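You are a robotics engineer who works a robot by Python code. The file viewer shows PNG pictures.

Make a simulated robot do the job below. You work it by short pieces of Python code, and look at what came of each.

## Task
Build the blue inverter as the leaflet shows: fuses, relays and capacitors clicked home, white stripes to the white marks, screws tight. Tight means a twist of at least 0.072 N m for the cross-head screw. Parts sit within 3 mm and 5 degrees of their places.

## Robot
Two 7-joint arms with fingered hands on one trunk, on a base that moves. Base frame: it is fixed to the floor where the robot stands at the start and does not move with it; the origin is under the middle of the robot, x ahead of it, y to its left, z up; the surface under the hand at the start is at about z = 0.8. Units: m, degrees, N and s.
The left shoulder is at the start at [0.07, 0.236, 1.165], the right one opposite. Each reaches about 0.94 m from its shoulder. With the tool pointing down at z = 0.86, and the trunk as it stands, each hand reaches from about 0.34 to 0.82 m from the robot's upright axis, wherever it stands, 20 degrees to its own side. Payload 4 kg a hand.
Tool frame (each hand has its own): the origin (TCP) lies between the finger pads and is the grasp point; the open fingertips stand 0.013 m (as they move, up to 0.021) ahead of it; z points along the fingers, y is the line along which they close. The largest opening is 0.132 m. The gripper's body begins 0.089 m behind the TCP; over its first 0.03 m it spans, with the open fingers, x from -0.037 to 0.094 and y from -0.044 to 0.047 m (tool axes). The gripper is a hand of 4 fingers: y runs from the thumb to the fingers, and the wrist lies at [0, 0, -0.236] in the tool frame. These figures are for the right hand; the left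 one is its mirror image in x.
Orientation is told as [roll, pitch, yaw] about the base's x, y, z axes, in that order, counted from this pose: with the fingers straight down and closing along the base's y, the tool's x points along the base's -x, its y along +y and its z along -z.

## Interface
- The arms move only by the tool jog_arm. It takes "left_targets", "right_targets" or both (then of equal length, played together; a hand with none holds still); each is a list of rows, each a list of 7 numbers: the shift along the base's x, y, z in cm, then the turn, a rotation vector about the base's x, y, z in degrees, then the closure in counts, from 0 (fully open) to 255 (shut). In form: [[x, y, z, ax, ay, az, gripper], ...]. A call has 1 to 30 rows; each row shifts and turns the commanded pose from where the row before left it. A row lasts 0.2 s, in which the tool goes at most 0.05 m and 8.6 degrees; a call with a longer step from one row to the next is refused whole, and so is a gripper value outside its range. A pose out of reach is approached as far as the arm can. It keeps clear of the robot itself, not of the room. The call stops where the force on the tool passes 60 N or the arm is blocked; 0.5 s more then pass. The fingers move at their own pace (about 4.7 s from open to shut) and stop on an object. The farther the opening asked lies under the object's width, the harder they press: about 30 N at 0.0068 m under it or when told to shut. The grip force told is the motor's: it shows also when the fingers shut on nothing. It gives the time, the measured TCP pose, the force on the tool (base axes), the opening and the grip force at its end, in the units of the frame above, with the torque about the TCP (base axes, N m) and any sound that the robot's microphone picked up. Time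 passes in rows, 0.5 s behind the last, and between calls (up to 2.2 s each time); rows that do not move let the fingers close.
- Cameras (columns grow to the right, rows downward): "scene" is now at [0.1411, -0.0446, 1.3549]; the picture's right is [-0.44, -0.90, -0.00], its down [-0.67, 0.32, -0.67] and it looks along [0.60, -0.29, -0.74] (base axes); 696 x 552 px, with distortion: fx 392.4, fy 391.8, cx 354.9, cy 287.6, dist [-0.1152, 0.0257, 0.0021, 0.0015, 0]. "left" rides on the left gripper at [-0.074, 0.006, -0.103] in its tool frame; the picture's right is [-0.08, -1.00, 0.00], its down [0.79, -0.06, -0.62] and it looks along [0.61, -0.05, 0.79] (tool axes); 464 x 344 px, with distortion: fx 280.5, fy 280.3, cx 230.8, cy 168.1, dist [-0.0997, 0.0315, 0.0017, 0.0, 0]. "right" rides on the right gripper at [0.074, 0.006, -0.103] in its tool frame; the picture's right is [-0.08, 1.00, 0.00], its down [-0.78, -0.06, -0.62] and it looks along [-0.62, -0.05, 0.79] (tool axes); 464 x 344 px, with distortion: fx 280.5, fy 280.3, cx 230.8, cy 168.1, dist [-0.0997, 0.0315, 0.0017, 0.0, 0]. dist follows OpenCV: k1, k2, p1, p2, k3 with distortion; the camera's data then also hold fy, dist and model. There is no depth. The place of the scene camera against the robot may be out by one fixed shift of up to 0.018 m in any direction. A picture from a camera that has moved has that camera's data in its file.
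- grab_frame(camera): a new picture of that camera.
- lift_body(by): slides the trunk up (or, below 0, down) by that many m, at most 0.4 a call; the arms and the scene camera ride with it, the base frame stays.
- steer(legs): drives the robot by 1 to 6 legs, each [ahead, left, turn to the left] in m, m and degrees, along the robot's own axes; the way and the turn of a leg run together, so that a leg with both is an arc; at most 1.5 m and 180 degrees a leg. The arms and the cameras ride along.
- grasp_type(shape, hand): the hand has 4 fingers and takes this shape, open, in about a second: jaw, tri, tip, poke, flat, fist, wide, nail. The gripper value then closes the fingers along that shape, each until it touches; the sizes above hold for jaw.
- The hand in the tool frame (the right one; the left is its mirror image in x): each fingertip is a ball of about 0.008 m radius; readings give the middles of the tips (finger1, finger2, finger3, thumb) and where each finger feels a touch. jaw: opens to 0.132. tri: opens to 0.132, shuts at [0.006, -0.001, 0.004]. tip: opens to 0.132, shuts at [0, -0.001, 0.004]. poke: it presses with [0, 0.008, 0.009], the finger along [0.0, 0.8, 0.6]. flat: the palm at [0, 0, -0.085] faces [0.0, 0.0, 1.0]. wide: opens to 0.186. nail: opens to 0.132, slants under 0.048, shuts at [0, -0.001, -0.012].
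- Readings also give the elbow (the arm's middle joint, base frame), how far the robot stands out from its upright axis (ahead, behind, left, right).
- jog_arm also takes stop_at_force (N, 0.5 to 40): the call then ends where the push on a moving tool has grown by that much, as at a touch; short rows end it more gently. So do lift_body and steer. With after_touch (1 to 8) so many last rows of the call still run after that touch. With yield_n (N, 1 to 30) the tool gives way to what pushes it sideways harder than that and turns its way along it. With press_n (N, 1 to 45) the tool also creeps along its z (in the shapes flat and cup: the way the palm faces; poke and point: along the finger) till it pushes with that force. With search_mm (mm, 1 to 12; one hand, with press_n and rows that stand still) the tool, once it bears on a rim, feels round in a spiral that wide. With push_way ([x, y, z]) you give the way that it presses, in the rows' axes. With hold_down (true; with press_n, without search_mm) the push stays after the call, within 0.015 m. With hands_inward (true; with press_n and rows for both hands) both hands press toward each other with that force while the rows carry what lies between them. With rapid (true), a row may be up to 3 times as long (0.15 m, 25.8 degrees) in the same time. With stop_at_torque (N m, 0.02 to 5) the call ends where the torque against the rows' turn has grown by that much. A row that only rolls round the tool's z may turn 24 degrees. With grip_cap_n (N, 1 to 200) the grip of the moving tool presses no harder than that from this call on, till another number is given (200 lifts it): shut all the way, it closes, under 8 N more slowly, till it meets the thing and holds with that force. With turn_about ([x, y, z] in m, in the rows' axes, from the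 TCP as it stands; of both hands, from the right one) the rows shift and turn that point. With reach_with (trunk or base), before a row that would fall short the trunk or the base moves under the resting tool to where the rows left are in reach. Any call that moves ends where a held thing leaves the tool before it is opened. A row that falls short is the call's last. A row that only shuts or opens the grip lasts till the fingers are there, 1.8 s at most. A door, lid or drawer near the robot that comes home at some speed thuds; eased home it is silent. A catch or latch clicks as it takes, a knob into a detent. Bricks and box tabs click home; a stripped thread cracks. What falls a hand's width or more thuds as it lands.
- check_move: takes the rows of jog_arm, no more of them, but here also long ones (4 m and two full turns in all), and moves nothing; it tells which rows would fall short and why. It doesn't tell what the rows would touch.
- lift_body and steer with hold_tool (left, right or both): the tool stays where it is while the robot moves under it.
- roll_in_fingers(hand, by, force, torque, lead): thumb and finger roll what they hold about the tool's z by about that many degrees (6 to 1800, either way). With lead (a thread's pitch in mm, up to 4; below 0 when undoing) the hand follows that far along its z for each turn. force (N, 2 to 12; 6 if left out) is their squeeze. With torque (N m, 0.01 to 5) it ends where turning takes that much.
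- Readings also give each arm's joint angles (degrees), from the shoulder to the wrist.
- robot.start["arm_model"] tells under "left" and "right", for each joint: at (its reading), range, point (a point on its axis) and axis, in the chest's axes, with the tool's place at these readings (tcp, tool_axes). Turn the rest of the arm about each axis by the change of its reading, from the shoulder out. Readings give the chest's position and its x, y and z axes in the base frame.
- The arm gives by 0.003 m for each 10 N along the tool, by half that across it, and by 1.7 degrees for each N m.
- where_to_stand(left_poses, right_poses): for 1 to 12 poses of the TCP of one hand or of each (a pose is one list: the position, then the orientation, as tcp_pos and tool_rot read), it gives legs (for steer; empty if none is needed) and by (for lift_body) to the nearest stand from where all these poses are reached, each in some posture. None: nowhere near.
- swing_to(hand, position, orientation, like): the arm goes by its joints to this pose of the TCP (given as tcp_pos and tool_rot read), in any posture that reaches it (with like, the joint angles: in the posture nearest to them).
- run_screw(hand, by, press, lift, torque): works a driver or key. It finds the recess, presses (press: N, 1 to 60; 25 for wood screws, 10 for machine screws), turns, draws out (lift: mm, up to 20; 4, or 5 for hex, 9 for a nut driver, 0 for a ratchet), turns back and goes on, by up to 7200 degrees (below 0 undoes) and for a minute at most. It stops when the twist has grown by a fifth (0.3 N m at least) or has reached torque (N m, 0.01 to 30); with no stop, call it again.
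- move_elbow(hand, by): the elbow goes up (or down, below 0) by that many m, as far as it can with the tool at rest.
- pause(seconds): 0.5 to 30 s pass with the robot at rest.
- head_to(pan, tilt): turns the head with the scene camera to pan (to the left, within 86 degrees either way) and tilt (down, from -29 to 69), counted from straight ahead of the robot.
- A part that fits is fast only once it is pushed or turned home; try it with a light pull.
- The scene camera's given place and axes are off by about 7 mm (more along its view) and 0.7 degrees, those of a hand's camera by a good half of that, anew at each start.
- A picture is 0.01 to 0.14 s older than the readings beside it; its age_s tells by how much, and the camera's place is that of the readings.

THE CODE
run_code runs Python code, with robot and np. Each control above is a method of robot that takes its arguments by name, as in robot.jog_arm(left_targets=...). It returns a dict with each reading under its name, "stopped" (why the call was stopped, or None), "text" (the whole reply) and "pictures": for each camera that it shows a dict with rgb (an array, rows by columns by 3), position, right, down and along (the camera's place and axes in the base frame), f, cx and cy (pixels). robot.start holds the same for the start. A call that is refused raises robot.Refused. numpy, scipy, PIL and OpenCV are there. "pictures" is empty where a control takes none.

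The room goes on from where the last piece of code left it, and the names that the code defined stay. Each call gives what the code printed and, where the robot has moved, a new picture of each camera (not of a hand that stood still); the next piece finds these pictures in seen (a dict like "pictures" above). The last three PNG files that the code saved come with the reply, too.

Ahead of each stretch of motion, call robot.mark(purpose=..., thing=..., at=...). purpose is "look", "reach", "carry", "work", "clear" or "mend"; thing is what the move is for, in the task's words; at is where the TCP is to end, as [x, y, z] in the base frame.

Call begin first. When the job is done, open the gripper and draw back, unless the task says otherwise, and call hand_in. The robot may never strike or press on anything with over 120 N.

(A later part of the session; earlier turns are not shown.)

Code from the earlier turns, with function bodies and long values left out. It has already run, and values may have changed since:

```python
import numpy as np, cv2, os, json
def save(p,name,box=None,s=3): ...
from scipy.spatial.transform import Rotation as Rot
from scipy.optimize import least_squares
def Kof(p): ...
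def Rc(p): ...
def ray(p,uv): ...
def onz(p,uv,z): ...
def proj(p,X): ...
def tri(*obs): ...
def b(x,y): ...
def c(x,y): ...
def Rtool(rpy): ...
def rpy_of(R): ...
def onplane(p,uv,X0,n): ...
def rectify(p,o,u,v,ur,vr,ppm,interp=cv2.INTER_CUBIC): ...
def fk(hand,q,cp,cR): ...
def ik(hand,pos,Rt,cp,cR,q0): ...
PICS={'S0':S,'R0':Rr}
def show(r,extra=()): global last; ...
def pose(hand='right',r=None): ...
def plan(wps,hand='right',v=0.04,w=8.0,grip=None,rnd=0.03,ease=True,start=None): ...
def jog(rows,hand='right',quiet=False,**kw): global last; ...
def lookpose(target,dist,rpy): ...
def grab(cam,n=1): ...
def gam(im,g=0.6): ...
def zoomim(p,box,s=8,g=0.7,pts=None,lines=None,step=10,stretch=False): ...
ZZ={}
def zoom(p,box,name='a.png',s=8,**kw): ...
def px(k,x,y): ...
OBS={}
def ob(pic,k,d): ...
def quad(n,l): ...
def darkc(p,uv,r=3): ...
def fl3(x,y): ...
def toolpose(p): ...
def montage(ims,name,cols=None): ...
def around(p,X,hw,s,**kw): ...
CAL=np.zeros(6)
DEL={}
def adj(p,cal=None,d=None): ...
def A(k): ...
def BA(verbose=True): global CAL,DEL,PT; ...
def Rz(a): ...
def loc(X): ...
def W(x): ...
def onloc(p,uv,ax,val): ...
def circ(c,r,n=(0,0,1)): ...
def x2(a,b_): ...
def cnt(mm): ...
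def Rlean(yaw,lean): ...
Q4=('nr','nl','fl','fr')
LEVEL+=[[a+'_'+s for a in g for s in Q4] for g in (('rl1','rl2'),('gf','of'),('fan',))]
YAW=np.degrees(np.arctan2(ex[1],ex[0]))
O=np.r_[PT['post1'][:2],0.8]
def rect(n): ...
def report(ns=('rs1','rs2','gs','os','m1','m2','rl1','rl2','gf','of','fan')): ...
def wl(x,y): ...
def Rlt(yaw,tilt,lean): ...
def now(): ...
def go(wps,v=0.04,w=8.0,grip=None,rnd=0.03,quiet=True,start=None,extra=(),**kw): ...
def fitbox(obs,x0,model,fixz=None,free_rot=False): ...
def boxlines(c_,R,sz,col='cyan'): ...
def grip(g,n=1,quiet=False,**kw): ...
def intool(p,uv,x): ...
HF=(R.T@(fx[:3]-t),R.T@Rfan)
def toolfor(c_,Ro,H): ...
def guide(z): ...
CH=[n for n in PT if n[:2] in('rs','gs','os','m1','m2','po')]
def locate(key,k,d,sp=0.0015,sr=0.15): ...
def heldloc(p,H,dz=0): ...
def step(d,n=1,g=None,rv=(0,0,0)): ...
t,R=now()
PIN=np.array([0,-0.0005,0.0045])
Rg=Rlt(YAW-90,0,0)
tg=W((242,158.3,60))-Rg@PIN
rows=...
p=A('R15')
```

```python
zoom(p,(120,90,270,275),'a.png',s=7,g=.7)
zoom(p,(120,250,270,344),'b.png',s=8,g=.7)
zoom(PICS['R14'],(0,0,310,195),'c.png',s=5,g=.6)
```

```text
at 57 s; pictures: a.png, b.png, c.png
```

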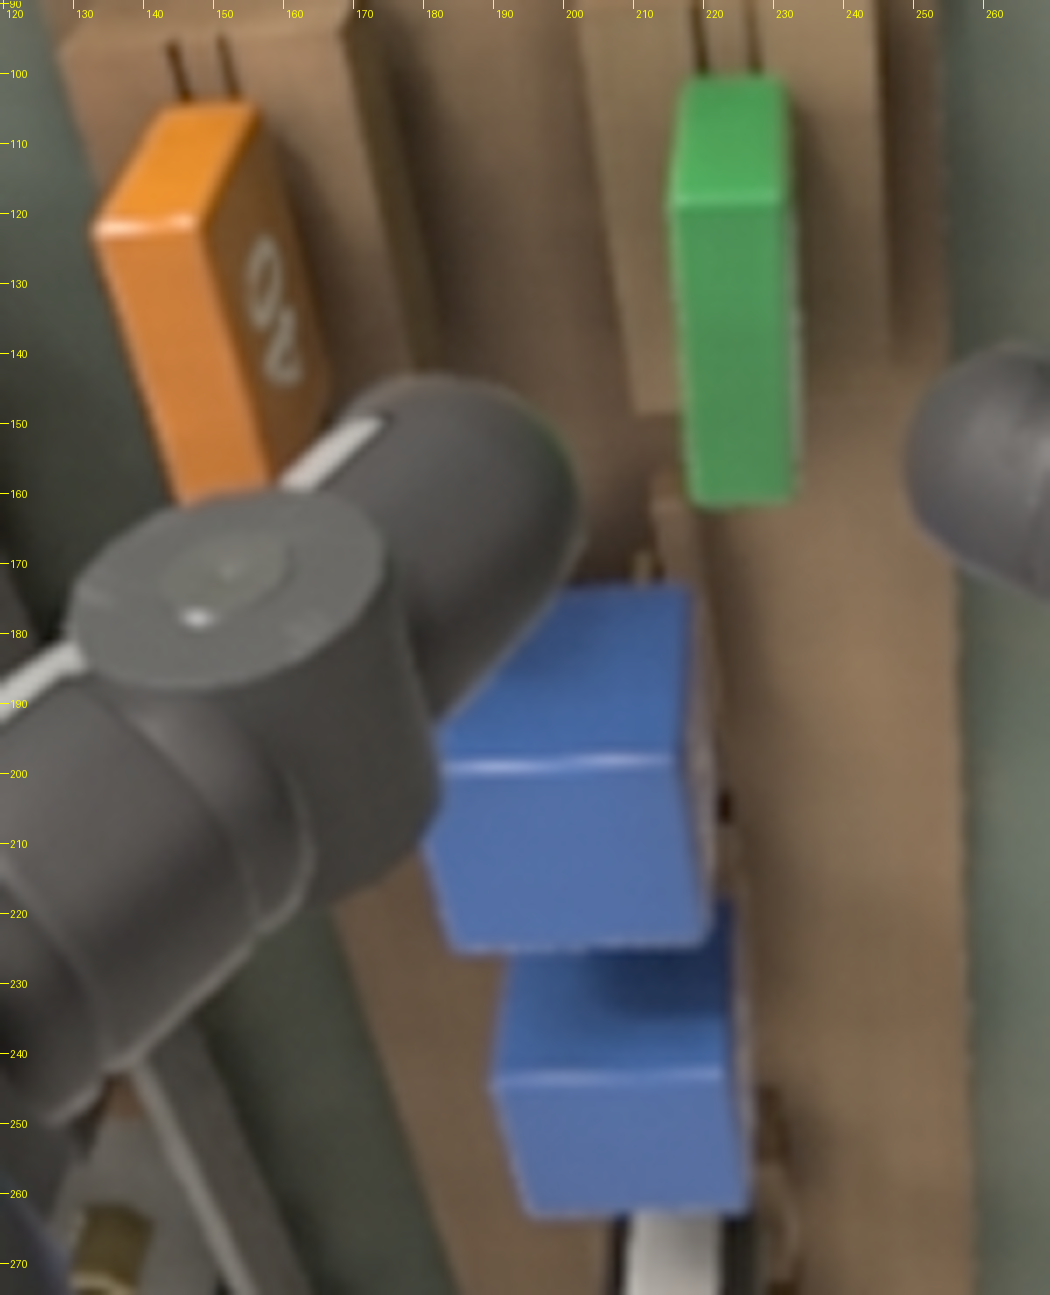

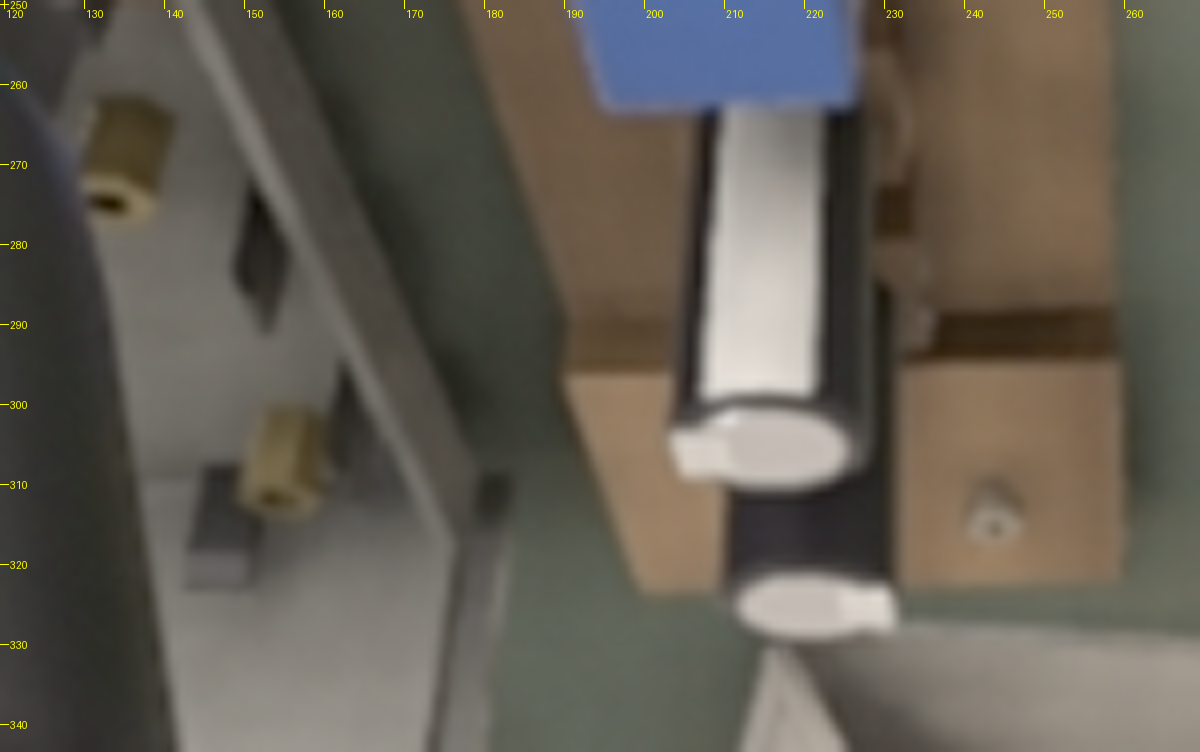

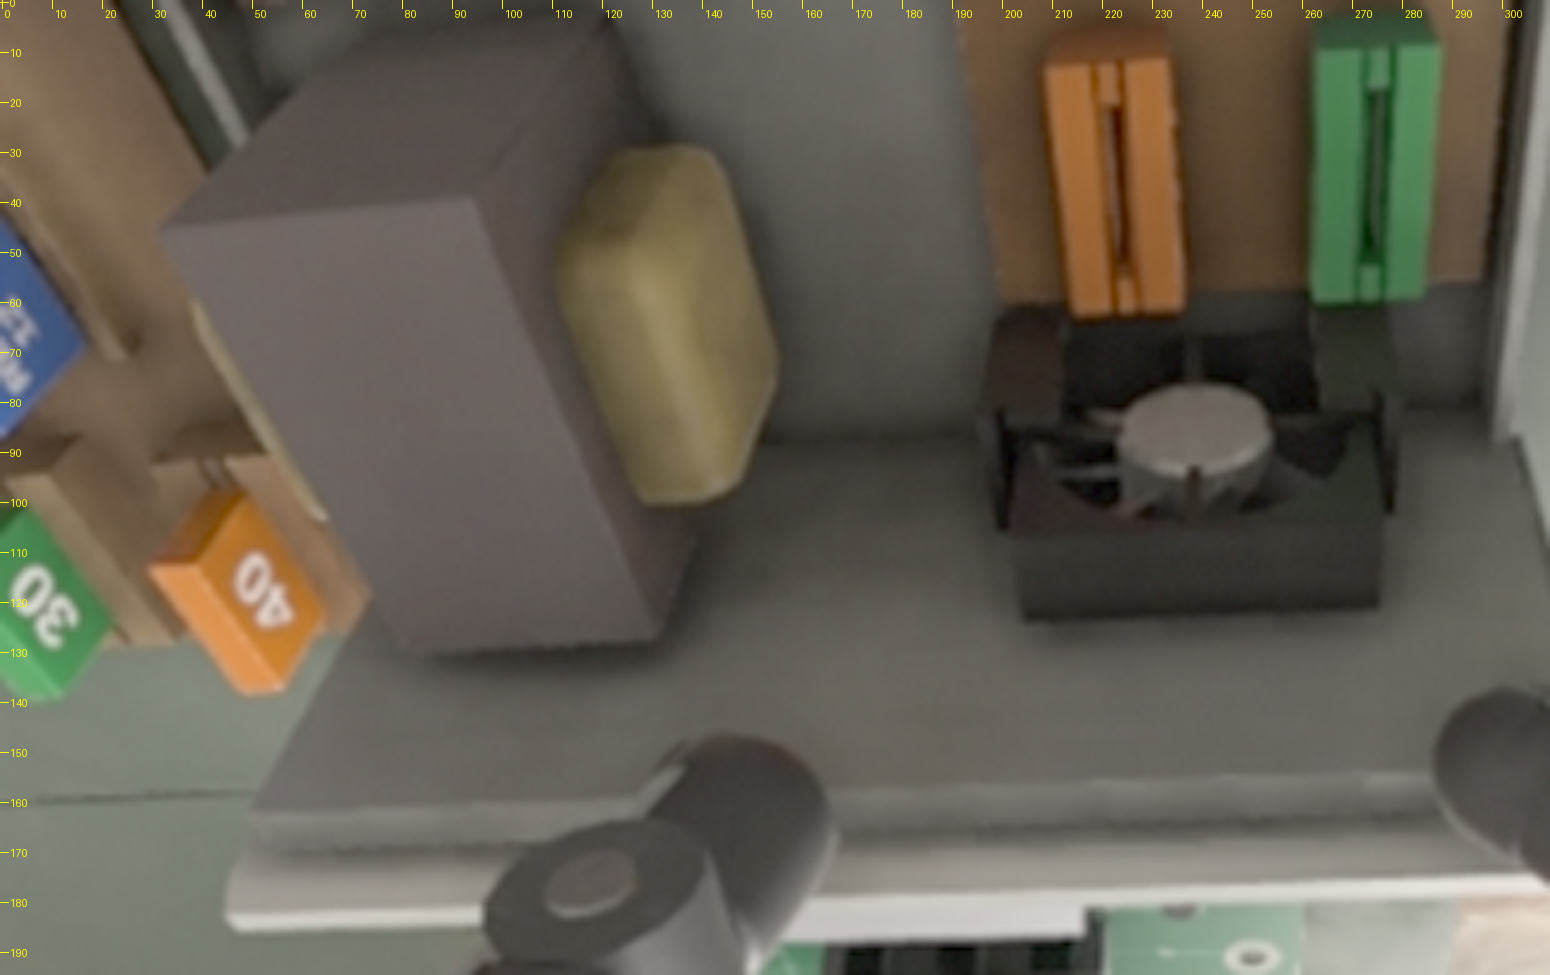

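```python
ob('R15','a',{**quad('of',[None,(90,235),(201,224),None]),**quad('rl1',[(452,955),None,(686,758),(706,946)]),**quad('rl2',[(528,1219),(488,1080),(728,1073),(746,1211)])})
gfo={s:px('a',*xy) for s,xy in zip(Q4+('bnl','bfl'),[(689,510),(668,205),(787,200),(795,505),(681,76),(786,72)])}
ob('R15','b',{'post2':(108,202),'post3':(273,499),'cap1':(770,449),'cap2':(810,606),'sc2':(995,526)})
ob('R14','c',{**quad('os',[(1170,57),(1187,313),(1072,319),(1044,65)]),**quad('gs',[(1443,43),(1424,299),(1309,304),(1315,48)]),**quad('of',[(187,562),(282,691),(246,696),(148,568)]),**quad('tr',[(472,197),(657,640),(405,655),(160,235)]),'lp_f':(231,933),'lpi_f':(248,812)})
ob('R4',None,{'tr_nr':(180,176),'tr_fr':(135.5,178.3),'tr_nl':(191,228.5),'lp_f':(123,274.2),'lpi_f':(127.5,256.5)});ob('R3',None,{'tr_nr':(310.5,174.3),'tr_fr':(304.5,202.8),'cap2':(197.5,242.9),'sc2':(153.9,229.6)});ob('R5',None,{'tr_nr':(405,127.8),'tr_fr':(356.2,133.8)})
import inspect
def BA(verbose=True,sp=0.001,sr=0.13):
    global CAL,DEL,PT,YAW,O
    from scipy.sparse import lil_matrix
    names=[n for n in OBS if len(OBS[n])>1];pics=sorted({k for n in names for k in OBS[n]})
    X0=np.array([PT[n] if n in PT else tri(*[(A(k),uv) for k,uv in OBS[n].items()])[0] for n in names])
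    idx={k:[i for i,n in enumerate(names) if k in OBS[n]] for k in pics};uvs={k:np.array([OBS[names[i]][k] for i in idx[k]]) for k in pics}
    cache={}
    def f(x,rep=False):
        cal=x[:6];D=x[6:6+6*len(pics)].reshape(-1,6);X=x[6+6*len(pics):].reshape(-1,3)
        r=[cal[:2]/0.004,[(cal[2]+0.0005)/0.001],cal[3:]/np.radians(0.3),(D[:,:3]/sp).ravel(),(D[:,3:]/np.radians(sr)).ravel()]
        for k,d in zip(pics,D):
            key=(k,cal.tobytes(),d.tobytes(),X[idx[k]].tobytes())
            if key not in cache: cache[key]=proj(adj(PICS[k],cal,d),X[idx[k]])-uvs[k]
            e=cache[key];r.append(e.ravel()/0.35)
            if rep: print(k,len(idx[k]),'rms',round(float(np.sqrt((e**2).mean())),2),'max',np.abs(e).max().round(1),(d[:3]*1000).round(1),np.degrees(d[3:]).round(2))
        for g in LEVEL:
            z=np.array([X[names.index(n),2] for n in g if n in names])
            if len(z): r.append((z-z.mean())/0.0001)
        return np.concatenate(r)
    s=least_squares(f,np.r_[CAL,np.concatenate([DEL.get(k,np.zeros(6)) for k in pics]),X0.ravel()],x_scale=1e-3,loss='soft_l1',f_scale=2,max_nfev=25)
    CAL=s.x[:6];DEL.update(zip(pics,s.x[6:6+6*len(pics)].reshape(-1,6)));PT=dict(zip(names,s.x[6+6*len(pics):].reshape(-1,3)))
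    sd=np.sqrt(np.diag(np.linalg.inv(s.jac.T@s.jac)))
    print('cal',(CAL[:3]*1000).round(1),np.degrees(CAL[3:]).round(2),'sd',(sd[:3]*1000).round(1),np.degrees(sd[3:6]).round(2));f(s.x,verbose)
    ex=PT['post2']-PT['post1'];YAW=np.degrees(np.arctan2(ex[1],ex[0]));O=np.r_[PT['post1'][:2],0.8];print(YAW,PT['post1'])
BA();report()
for n in ['fanfoot','cap1','cap2','post2','post3','sc1','sc2','tr_nr','tr_fr','tr_nl','lp_f','lpi_f']: print(n,loc(PT[n]).round(1))
print('f2',intool(PICS['R15'],(360,211.5),0.0095),intool(PICS['R15'],(304,159),0.0095),'th',intool(PICS['R15'],(81.5,226),0.011),intool(PICS['R15'],(152,172),0.011),'f1',intool(PICS['R15'],(448,171),0.0325),intool(PICS['R15'],(463,120),0.0325))
```

```text
cal [ 6.9  3.5 -0.8] [ 0.11 -0.06  0.27] sd [0.6 0.6 1. ] [0.09 0.09 0.14]
R0 12 rms 0.28 max 0.6 [-0.3  0.2  0.3] [-0.01 -0.02  0.06]
R10 8 rms 0.18 max 0.4 [-1.2  0.4  0.9] [0.02 0.02 0.03]
R11 6 rms 0.19 max 0.4 [ 0.5 -0.7  0.1] [ 0.01 -0.02 -0.04]
R12 8 rms 0.23 max 0.7 [-0.  -0.5  1. ] [0.   0.02 0.04]
R14 17 rms 0.28 max 0.8 [ 0.1 -1.   0.4] [-0.03 -0.   -0.05]
R15 14 rms 0.21 max 0.4 [-0.   0.5 -0.5] [ 0.07 -0.04  0.08]
R3 50 rms 0.27 max 0.9 [ 0.6 -0.2 -1.1] [-0.04 -0.12 -0.08]
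R4 31 rms 0.23 max 1.2 [ 0.2  1.8 -0.6] [-0.06  0.02  0.  ]
R5 28 rms 0.25 max 0.8 [-0.  -0.7 -0.2] [ 0.02 -0.04 -0.08]
R6 17 rms 0.4 max 1.4 [ 0.   0.5 -0.4] [-0.02  0.01 -0.02]
8.20721490684897 [ 0.5402 -0.292   0.8202]
rs1 [ 0.5382 -0.2426  0.8246] [ 5.1 49.2 24.6] 8.3 29.1 31.0
rs2 [ 0.5829 -0.2361  0.8246] [50.3 49.2 24.6] 8.0 28.9 30.9
gs [ 0.5283 -0.1942  0.8244] [ 2.2 98.5 24.4] 8.3 15.9 34.9
os [ 0.562  -0.1892  0.8244] [36.3 98.6 24.4] 8.0 16.2 35.1
m1 [ 0.6171 -0.2312  0.8245] [84.8 49.1 24.5] 8.0 5.9 17.6
m2 [ 0.6569 -0.2253  0.8245] [125.   49.3  24.5] 7.9 6.0 17.4
rl1 [ 0.743  -0.1597  0.8362] [219.6 102.   36.2] 8.1 26.2 26.0
rl2 [ 0.7498 -0.2063  0.8362] [219.7  54.9  36.2] 7.8 25.7 26.4
gf [ 0.757  -0.1015  0.8339] [241.8 157.6  33.9] 7.9 8.5 29.2
of [ 0.7132 -0.108   0.8339] [197.5 157.4  33.9] 8.6 8.2 29.6
fan [ 0.8757 -0.1294  0.8463] [355.3 113.   46.3] -2.8 50.0 15.4
fanfoot [329.2 110.   -2.7]
cap1 [219.9   1.2  52.5]
cap2 [220.  -41.   52.4]
post2 [136.7   0.   20.2]
post3 [136.2 -81.3  20.2]
sc1 [199.7 -83.7  14.4]
sc2 [ 240.5 -107.    14.7]
tr_nr [102.9  75.4  63.5]
tr_fr [139.9  75.5  64. ]
tr_nl [103.3 139.5  63.4]
lp_f [164.7 159.   98.1]
lpi_f [159.4 146.1  87.4]
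f2 [  9.5  46.8 -40.3] [ 9.5 34.2 -9.3] th [ 11.  -48.9 -41.5] [ 11.  -29.6 -13.3] f1 [ 32.5  62.9 -48.9] [ 32.5  84.1 -23.4]
at 57 s; pictures: none, as the robot has not moved
```

```python
p=A('R15')
print('fuse foot',onloc(p,gfo['bnl'],1,172.3),onloc(p,gfo['bfl'],1,172.3))
def boxmodel(a,b_,h):
    m=dict(nr=(-a/2,-b_/2,0),nl=(-a/2,b_/2,0),fl=(a/2,b_/2,0),fr=(a/2,-b_/2,0));m.update({'b'+k:(v[0],v[1],-h) for k,v in list(m.items())});return m
fx,Ro=fitbox([(p,s,gfo[s]) for s in Q4],[*W((242,158,34)),8],boxmodel(8.5,29.5,19),fixz=0.8339)
Rg=Rlt(YAW-90,0,0);tg=fx[:3]+[0,0,-0.006]-Rg@PIN
r=go([(tg,Rg)],v=0.008,start=p['tool'],stop_at_force=3,quiet=False)
PICS['R16']=grab('right',3);DEL['R16']=DEL['R15'];p=A('R16');t,R=p['tool']
def tipl(p):
    t,R=p['tool'];return [(circ(t+R@np.array(x),rr,t+R@np.array(x)-p['position']),'yellow') for x,rr in zip(np.array(last['right_fingertips'])[[1,3]],(0.0084,0.0098))]
zoom(p,(130,70,330,230),'a.png',s=6,lines=boxlines(fx[:3],Ro,(8.5,29.5,19))+tipl(p),g=.7)
```

```text
fuse foot [237.9579 172.3     14.2198] [246.6974 172.3     14.8729]
fit [ 0.7569 -0.1028  0.8339  5.3938] [241.5 156.2  33.9] res [ 0.4  0.3  0.4 -0.6 -0.5 -0.3 -0.3  0.8 -0.1]
time: 59.2
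right_tcp_pos: [0.7578, -0.104, 0.8331]
right_tool_rot: [0.0, 0.2, -82.0]
right_force: [-1.1, -0.3, -0.2]
right_ft_torque: [-0.01, -0.04, -0.03]
right_opening: 0.0233
right_grip_force: 0.0
right_shape: tip
right_fingertips: [[0.0232, 0.1007, -0.0098], [0.0007, 0.0187, 0.005], [-0.0227, 0.1022, -0.0118], [0.0, -0.0208, 0.0035]]
right_joint angles: [-51.1, 121.7, 24.6, 86.5, -59.9, 20.9, 142.9]
right_elbow: [0.543, -0.2641, 1.2631]
right joints allow a turn about the tool's z of: [30.0, -340.0]
at 59 s; pictures: scene, right, a.png
```

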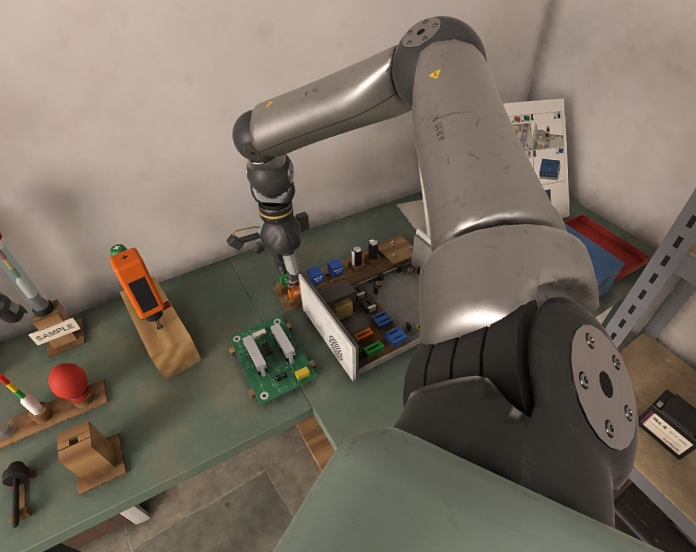

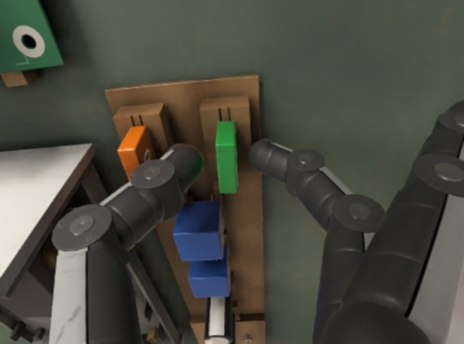

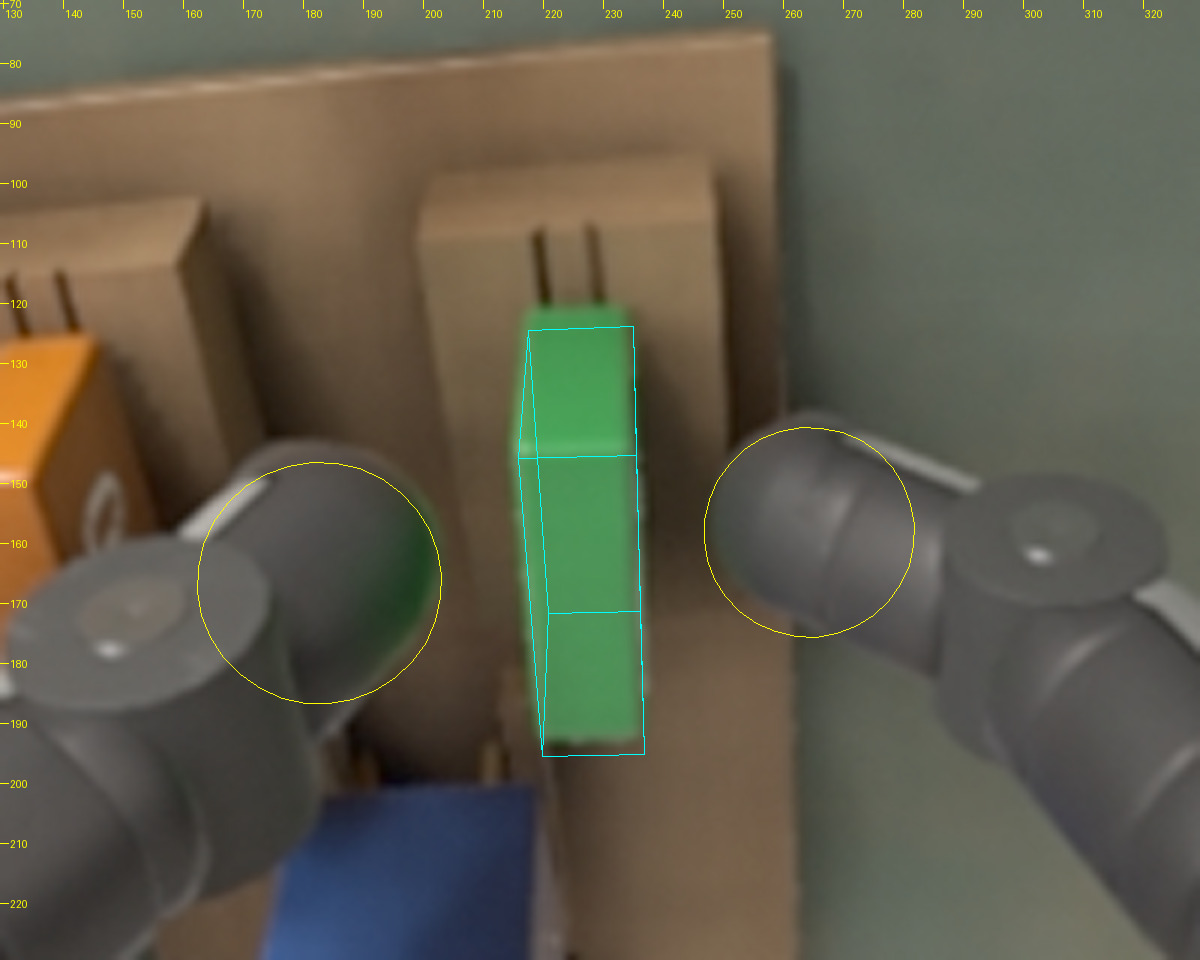

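```python
r=grip(255,grip_cap_n=22)
PICS['R17']=grab('right',2)
robot.mark(purpose='carry',thing='green fuse',at=list(W((2.2,98.5,43))))
r=jog(step((0,0,4))+step((0,0,24),3)+step((0,0,12)))
PICS['R18']=grab('right',4)
montage([zoomim(PICS[k],(170,90,280,210),6,g=.6) for k in('R17','R18')],'a.png')
PICS['S18']=grab('scene',3);around(PICS['S18'],pose()[0]-[0,0,0.01],30,12).save('b.png')
```

```text
time: 61.0
right_tcp_pos: [0.7583, -0.104, 0.833]
right_tool_rot: [0.1, 0.2, -81.9]
right_force: [1.8, -0.1, 0.7]
right_mean force: [0.47, 0.15, 0.11]
right_ft_torque: [0.02, -0.03, 0.0]
right_opening: 0.0066
right_grip_force: 21.9
right_shape: tip
right_fingertips: [[0.0234, 0.089, -0.0017], [0.0002, 0.008, 0.0044], [-0.0231, 0.0907, -0.0036], [-0.0003, -0.0121, 0.0019]]
right_touch: [-, [0.0001, 0.0043, 0.004], -, [0.0005, -0.005, 0.0024]]
right_joint angles: [-51.1, 121.7, 24.6, 86.6, -59.9, 20.8, 142.9]
right_elbow: [0.543, -0.2641, 1.2631]
right joints allow a turn about the tool's z of: [30.0, -340.0]
time: 63.1
right_tcp_pos: [0.7567, -0.1026, 0.8738]
right_tool_rot: [0.1, 0.2, -81.9]
right_force: [0.0, 0.6, -0.4]
right_ft_torque: [-0.01, 0.0, 0.02]
right_opening: 0.0063
right_grip_force: 21.9
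right_shape: tip
right_fingertips: [[0.0233, 0.0786, 0.004], [0.0002, 0.008, 0.0044], [-0.0233, 0.0874, 0.0009], [-0.0003, -0.0121, 0.0019]]
right_touch: [-, [0.0, 0.0031, 0.0032], -, [0.0007, -0.0049, 0.0033]]
right_joint angles: [-45.2, 122.0, 23.9, 87.3, -64.7, 22.9, 141.7]
right_elbow: [0.529, -0.2708, 1.2827]
right joints allow a turn about the tool's z of: [30.0, -330.0]
at 63 s; pictures: scene, right, a.png, b.png
```

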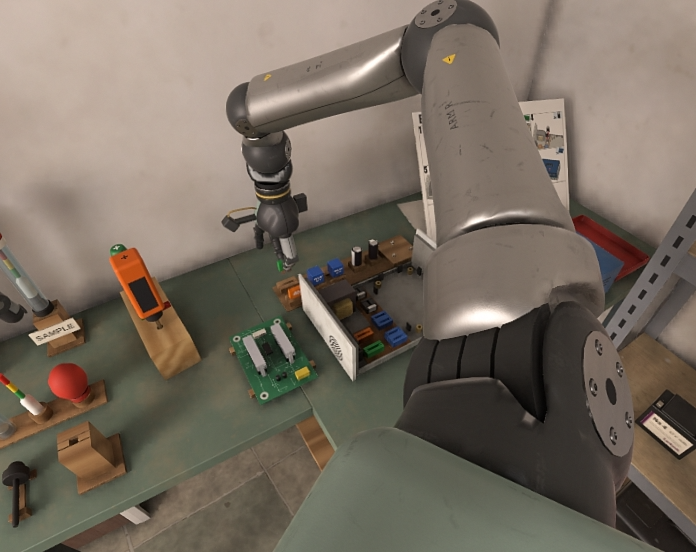

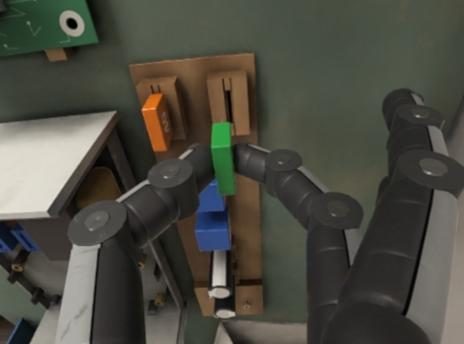

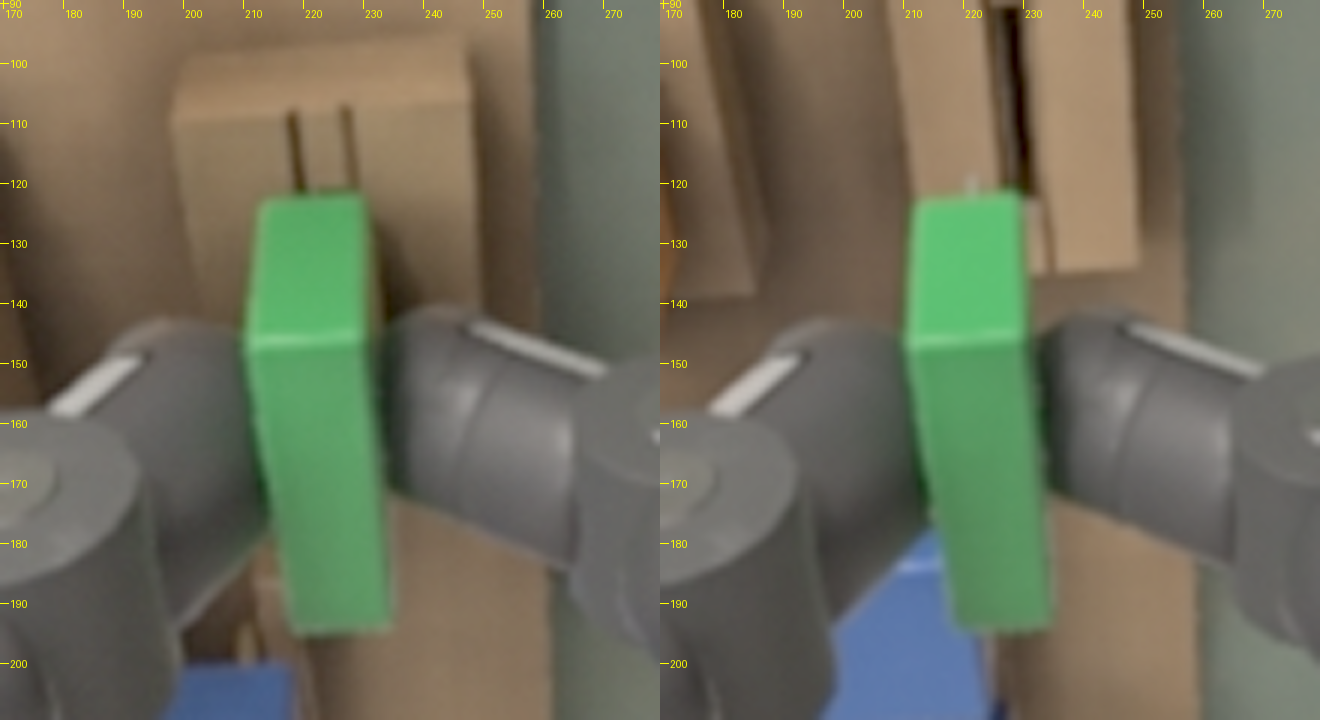

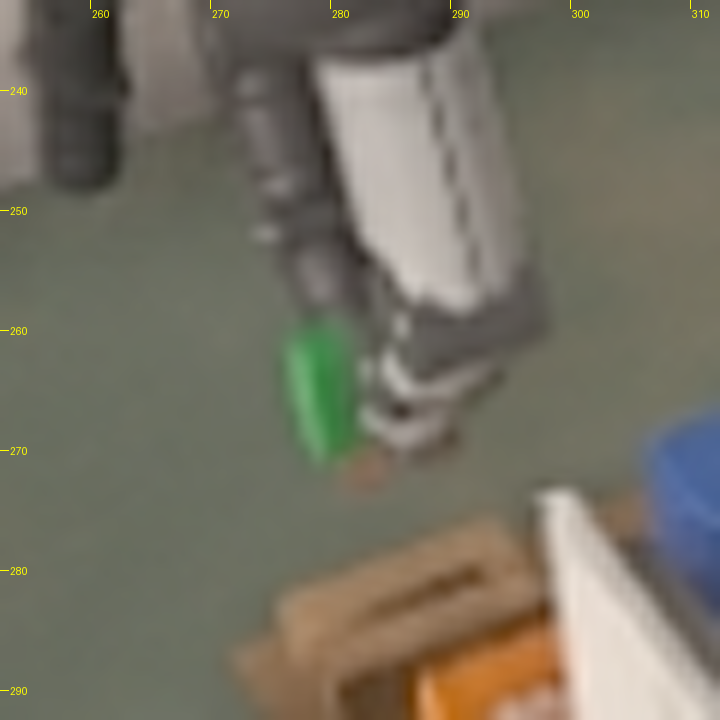

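```python
ZZ['m']=((170,90),6)
def fitheld(key,model,obs,H0,sp=(3,3,0.5),sr=(3,3,5)):
    p=adj(PICS[key]);t,R=p['tool']
    def T(x): return H0[0]+x[:3]/1000,Rot.from_rotvec(np.radians(x[3:])).as_matrix()@H0[1]
    def f(x):
        c_,Ro=T(x);return np.r_[np.concatenate([proj(p,t+R@(c_+Ro@np.array(model[n])/1000))-np.array(uv) for n,uv in obs.items()])/0.4,x[:3]/sp,x[3:]/sr]
    s=least_squares(f,np.zeros(6));print('held fit',s.x.round(1),'res',(s.fun[:-6]*.4).round(1));return T(s.x)
FUM=boxmodel(8.7,29.5,20);FUM['bl']=(0,9.5,-30)
H0=(PIN+[0,0,-0.006],Rg.T@Rz(YAW))
HG=fitheld('R18',FUM,{k:px('m',x-660,y) for k,(x,y) in dict(nl=(905,350),fl=(1027,341),fr=(1053,630),nr=(952,635),bnl=(915,198),bfl=(1020,190),bl=(971,173)).items()},H0)
tp,Rp=toolfor(W((2.2,98.5,24.4+20+10+9)),Rz(YAW+180),HG);print(tp,rpy_of(Rp))
t,R=now()
rows=plan([(W((225,150,125)),Rlt(YAW-70,0,0)),(W((110,110,140)),Rlt(YAW+10,0,0)),(W((10,98,115)),Rp),(tp,Rp)],v=0.025,w=8.3,rnd=0.02,start=(t,R))
print(len(rows),robot.check_move(right_targets=rows)['text'])
```

```text
held fit [ 0.1 -0.2 -1.5  1.2  4.2  0.4] res [ 0.1  0.2  0.   0.2  0.2 -1.2 -0.4 -0.8 -0.4 -0.   0.1 -0.1  0.3  1.5]
[ 0.5274 -0.194   0.8604] [ 1.2208 -4.1964 98.5749]
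26 every row is in reach
right fingertips at the last pose, as now bent (base frame): [[0.454, -0.229, 0.856], [0.521, -0.196, 0.856], [0.44, -0.185, 0.863], [0.541, -0.193, 0.857]]
at 63 s; pictures: scene
```

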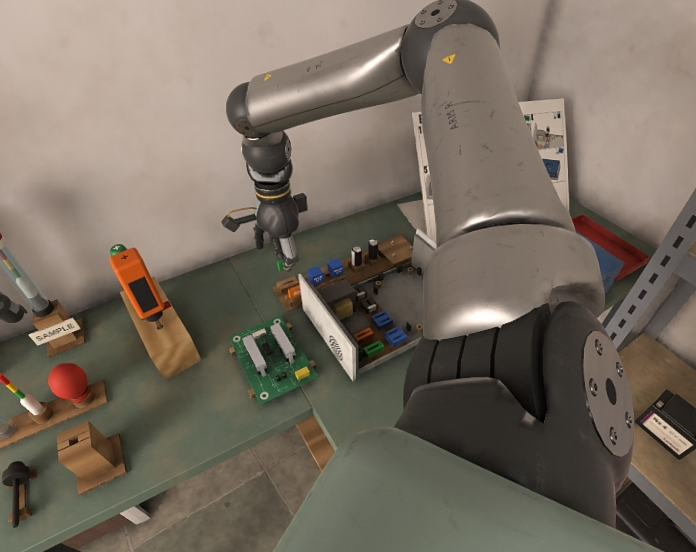

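```python
FUM=boxmodel(8.7,29.5,21);FUM['bl']=(0,10.5,-31)
HG=fitheld('R18',FUM,{k:px('m',x-660,y) for k,(x,y) in dict(nl=(905,347),fl=(1027,338),fr=(1053,630),nr=(952,635),bnl=(915,198),bfl=(1020,190),bl=(971,173)).items()},H0,sp=(3,3,1),sr=(3,0.3,5))
tp,Rp=toolfor(W((2.2,98.5,24.4+21+10+8)),Rz(YAW+180),HG);print(tp,rpy_of(Rp))
rows=plan([(W((235,155,125)),Rlt(YAW-70,0,0)),(W((110,110,140)),Rlt(YAW+10,0,0)),(W((10,98,120)),Rp),(tp,Rp)],v=0.025,w=8.3,rnd=0.02,start=(t,R))
r=jog(rows)
PICS['R19']=grab('right',4);p=A('R19');t,R=p['tool']
zoom(p,(60,0,300,210),'a.png',s=5.5,lines=boxlines(t+R@HG[0],R@HG[1],(8.7,29.5,21)),pts=[PT[n] for n in CH],g=.6)
```

```text
held fit [-0.1 -0.3 -1.2  1.4  0.8  0.3] res [ 0.1 -0.6 -0.1 -0.7  0.3 -0.2 -0.4  0.3 -0.1  0.1  0.  -0.   0.3  1.2]
[ 0.5275 -0.1944  0.8607] [ 1.4129 -0.8054 98.4525]
time: 69.5
right_tcp_pos: [0.529, -0.1961, 0.8603]
right_tool_rot: [1.6, -0.8, 98.2]
right_force: [-0.4, -0.7, -0.5]
right_ft_torque: [0.0, -0.01, 0.01]
right_opening: 0.0063
right_grip_force: 21.5
right_shape: tip
right_fingertips: [[0.0233, 0.0786, 0.004], [0.0002, 0.008, 0.0044], [-0.0233, 0.0874, 0.0009], [-0.0003, -0.0121, 0.0019]]
right_touch: [-, [0.0002, 0.0034, 0.004], -, [-0.0003, -0.0051, 0.003]]
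right_joint angles: [18.9, 120.1, -39.5, 136.4, -57.6, 9.2, -26.5]
right_elbow: [0.4019, -0.4042, 1.3237]
right joints allow a turn about the tool's z of: [200.0, -140.0]
at 70 s; pictures: scene, right, a.png
```

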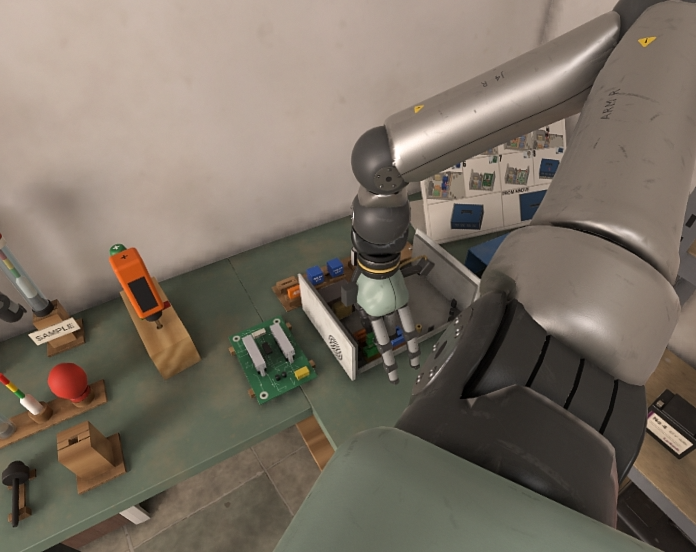

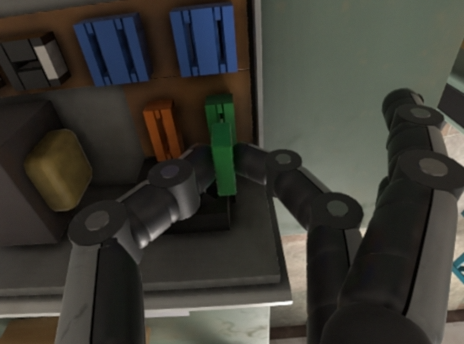

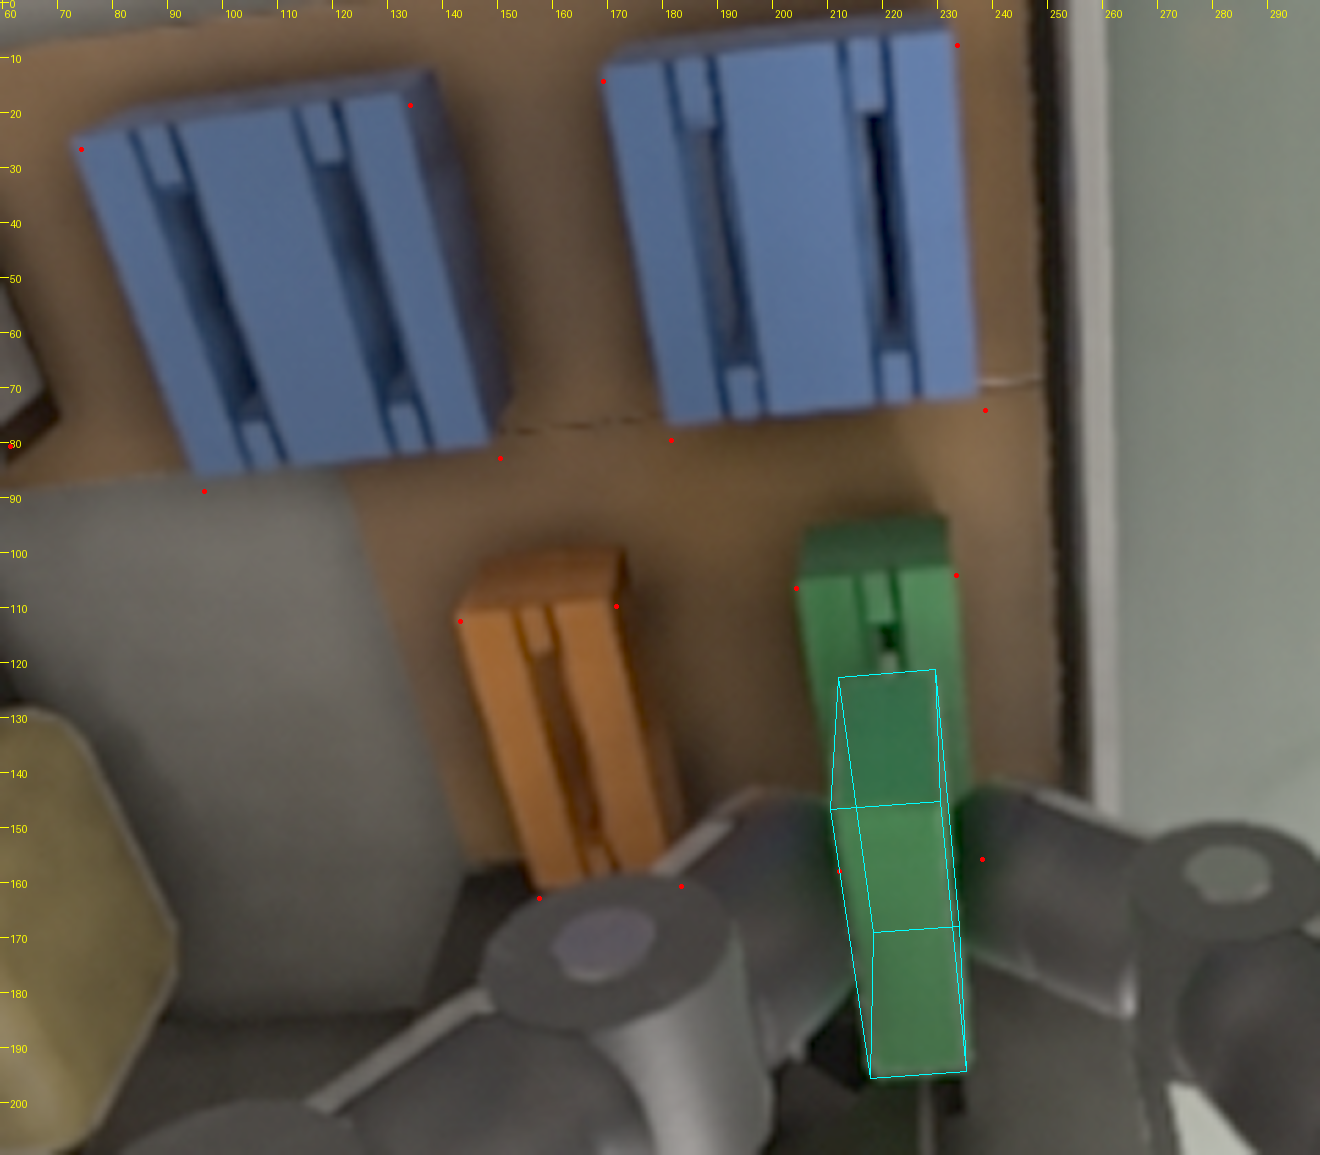

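```python
p=locate('R19','a',{**quad('rs1',[(951,30),(978,397),(665,428),(598,66)]),**quad('rs2',[(403,91),(492,444),(193,478),(68,139)]),**quad('gs',[(955,565),None,None,(795,579)]),**quad('os',[(612,597),None,(533,888),(455,612)])})
heldloc(p,HG,31)
t1,Rp=toolfor(W((2.2,98.5,24.4+31+2.5)),Rz(YAW+180),HG)
r=go([(t1,Rp),(t1-[0,0,0.012],Rp)],v=0.002,rnd=0.001,start=p['tool'],stop_at_force=4,quiet=False)
def snap(key,prev=None,n=3):
    PICS[key]=grab('right',n)
    if prev: DEL[key]=DEL[prev]*0.5
    return A(key)
p=snap('R20','R19');t,R=p['tool'];heldloc(p,HG,31)
zoom(p,(60,0,300,210),'a.png',s=5.5,lines=boxlines(t+R@HG[0],R@HG[1],(8.7,29.5,21)),pts=[PT[n] for n in CH],g=.6)
```

```text
locate [-0.5  1.2 -0.1] [ 0.08  0.06 -0.02] res [ 0.2 -0.1  0.5  0.2  0.1  0.1 -0.3 -0.1 -0.2 -0.1  0.3  0.5  0.5  0.5  0.5 -0.6 -0.5 -0.2 -0.6 -0.2 -0.3 -0.2  0.2  0.4 -0.3 -0.1]
held top [ 1.  97.3 63.2] bottom [ 0.9 97.3 32.2] rot [ -0.1  -0.2 179.8]
time: 71.3
right_tcp_pos: [0.5298, -0.1942, 0.8525]
right_tool_rot: [1.3, -0.6, 98.7]
right_force: [-0.8, -1.4, 0.8]
right_ft_torque: [-0.05, 0.04, 0.03]
right_opening: 0.0064
right_grip_force: 22.4
right_shape: tip
right_fingertips: [[0.0233, 0.0786, 0.004], [0.0002, 0.008, 0.0044], [-0.0233, 0.0874, 0.0009], [-0.0003, -0.0121, 0.0019]]
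right_touch: [-, [0.0006, 0.0033, 0.0037], -, [-0.0007, -0.0051, 0.002]]
right_joint angles: [17.8, 118.8, -39.2, 136.1, -57.7, 7.5, -26.7]
right_elbow: [0.4084, -0.4045, 1.3155]
right joints allow a turn about the tool's z of: [200.0, -140.0]
stopped in row 7 (right hand): the force on the tool changed by as much as was asked; the commanded pose now lies on the row's line, as far along as the tool got
held top [ 4.2 99.7 56.8] bottom [ 4.2 99.7 25.8] rot [   0.1    0.  -179.7]
at 71 s; pictures: scene, right, a.png
```

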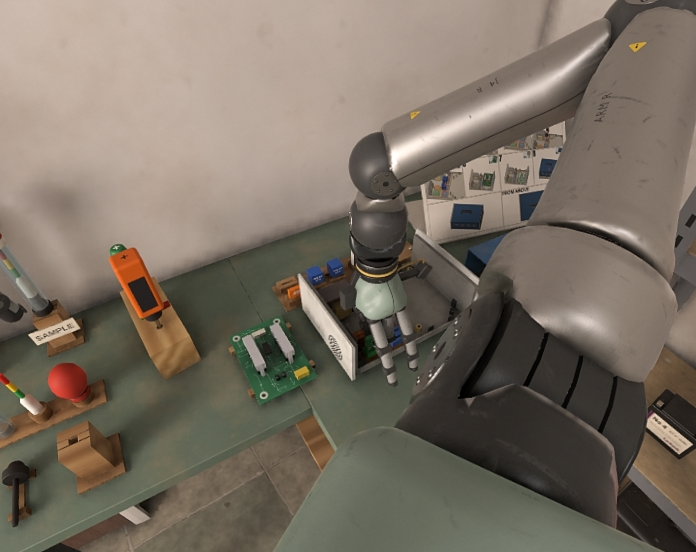

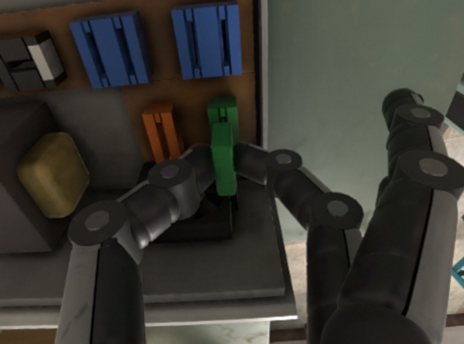

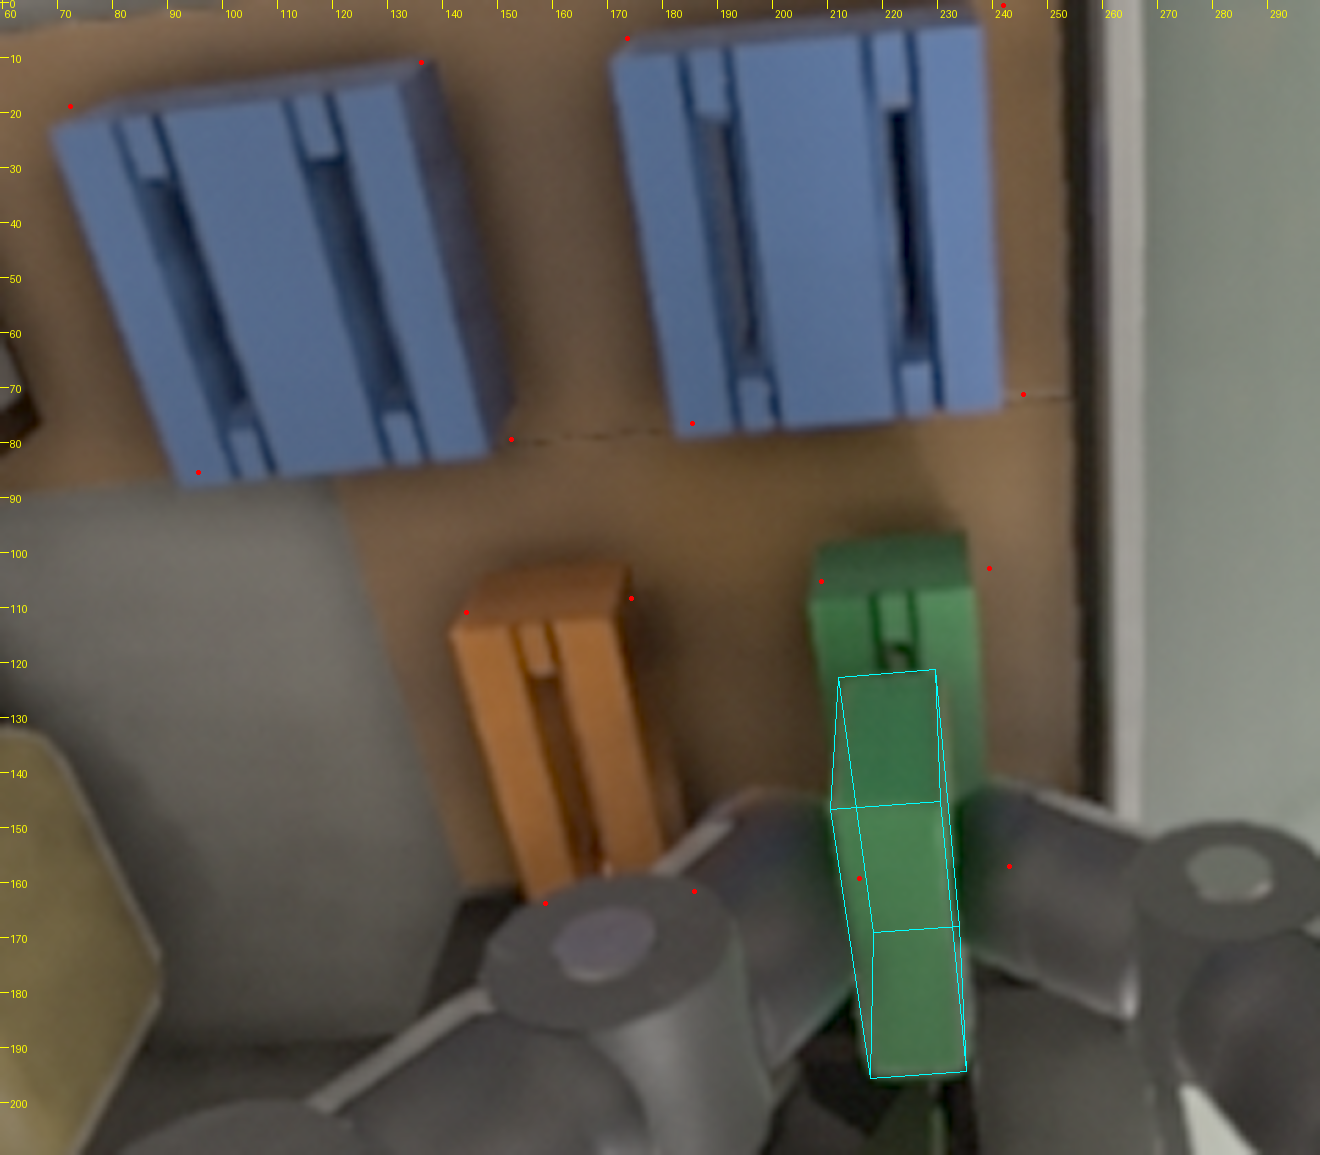

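```python
EX=np.array([1.,0,0]);EY=np.array([0,1.,0])
def patch(p,X,h,ppm=3000): return rectify(p,X,EX,EY,(-h,h+1e-7),(-h-1e-7,h),ppm,cv2.INTER_LINEAR).astype('f')
def autoloc(key,names=None,thr=0.85,h=0.005,sr=0.005,refs=None,verbose=False):
    p=A(key);found={}
    for n in (names or CH):
        if n not in PT: continue
        X=PT[n];uv=proj(p,X)
        if not(8<uv[0]<456 and 8<uv[1]<336) or (X-p['position'])@p['along']<0.03: continue
        cand=[k for k in OBS[n] if k!=key and (refs is None or k in refs) and 9<OBS[n][k][1]<335 and k not in AUTO]
        if not cand: continue
        def dist(k):
            a=PICS[k]['position']-X;b_=p['position']-X
            return np.linalg.norm(a/np.linalg.norm(a)-b_/np.linalg.norm(b_))+0.5*abs(np.log(np.linalg.norm(a)/np.linalg.norm(b_)))
        k=min(cand,key=dist);T=patch(A(k),X,h);I=patch(p,X,h+sr)
        m=cv2.matchTemplate(I,T,cv2.TM_CCOEFF_NORMED);j,i=np.unravel_index(m.argmax(),m.shape)
        if m.max()<thr or min(i,j)==0 or j==m.shape[0]-1 or i==m.shape[1]-1: continue
        sub=lambda a,b_,c_:0.5*(a-c_)/(a-2*b_+c_)
        dx=(i+sub(*m[j,i-1:i+2]))/3000-sr;dy=-((j+sub(*m[j-1:j+2,i]))/3000-sr)
        found[n]=proj(p,X+[dx,dy,0])
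        if verbose: print(n,k,round(float(m.max()),2),round(dx*1000,1),round(dy*1000,1))
    if len(found)<2: print('too few',list(found));return p
    X=np.array([PT[n] for n in found]);uv=np.array(list(found.values()))
    f=lambda x:np.r_[(proj(adj(PICS[key],CAL,x),X)-uv).ravel()/0.4,x[:3]/0.0015,x[3:]/np.radians(0.15)]
    s=least_squares(f,np.zeros(6),x_scale=1e-3,loss='soft_l1');s=least_squares(f,s.x,x_scale=1e-3,loss='cauchy',f_scale=2);DEL[key]=s.x;AUTO.add(key)
    e=np.linalg.norm((s.fun[:-6]*.4).reshape(-1,2),axis=1)
    print('autoloc',len(found),(s.x[:3]*1000).round(1),np.degrees(s.x[3:]).round(2),'res',e.round(1));return A(key)
AUTO=set()
p=autoloc('R20',verbose=True);heldloc(p,HG,31)
```

```text
rs1_nl R19 0.99 1.5 1.6
rs1_fl R19 1.0 1.7 1.7
rs2_nr R19 0.99 1.9 1.4
rs2_nl R19 0.99 1.8 1.7
rs2_fl R19 0.99 2.0 1.9
rs2_fr R19 1.0 2.1 1.5
gs_nr R19 0.99 1.4 1.7
gs_fr R19 0.96 1.6 1.4
os_nr R19 0.99 1.7 1.9
os_fl R19 0.91 2.2 0.0
os_fr R19 0.99 1.9 1.7
m1_nr R3 0.98 2.6 1.7
m1_nl R3 0.99 2.8 1.6
m1_fl R3 0.97 2.3 1.6
m1_fr R3 0.96 2.1 1.6
autoloc 15 [-1.8 -0.7 -1. ] [ 0.04  0.07 -0.01] res [0.1 0.1 0.  0.2 0.3 0.2 0.1 0.6 0.3 2.9 0.2 0.7 1.3 0.2 0.4]
held top [ 2.5 98.7 55.8] bottom [ 2.5 98.7 24.8] rot [   0.1   -0.  -179.7]
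at 71 s; pictures: none, as the robot has not moved
```

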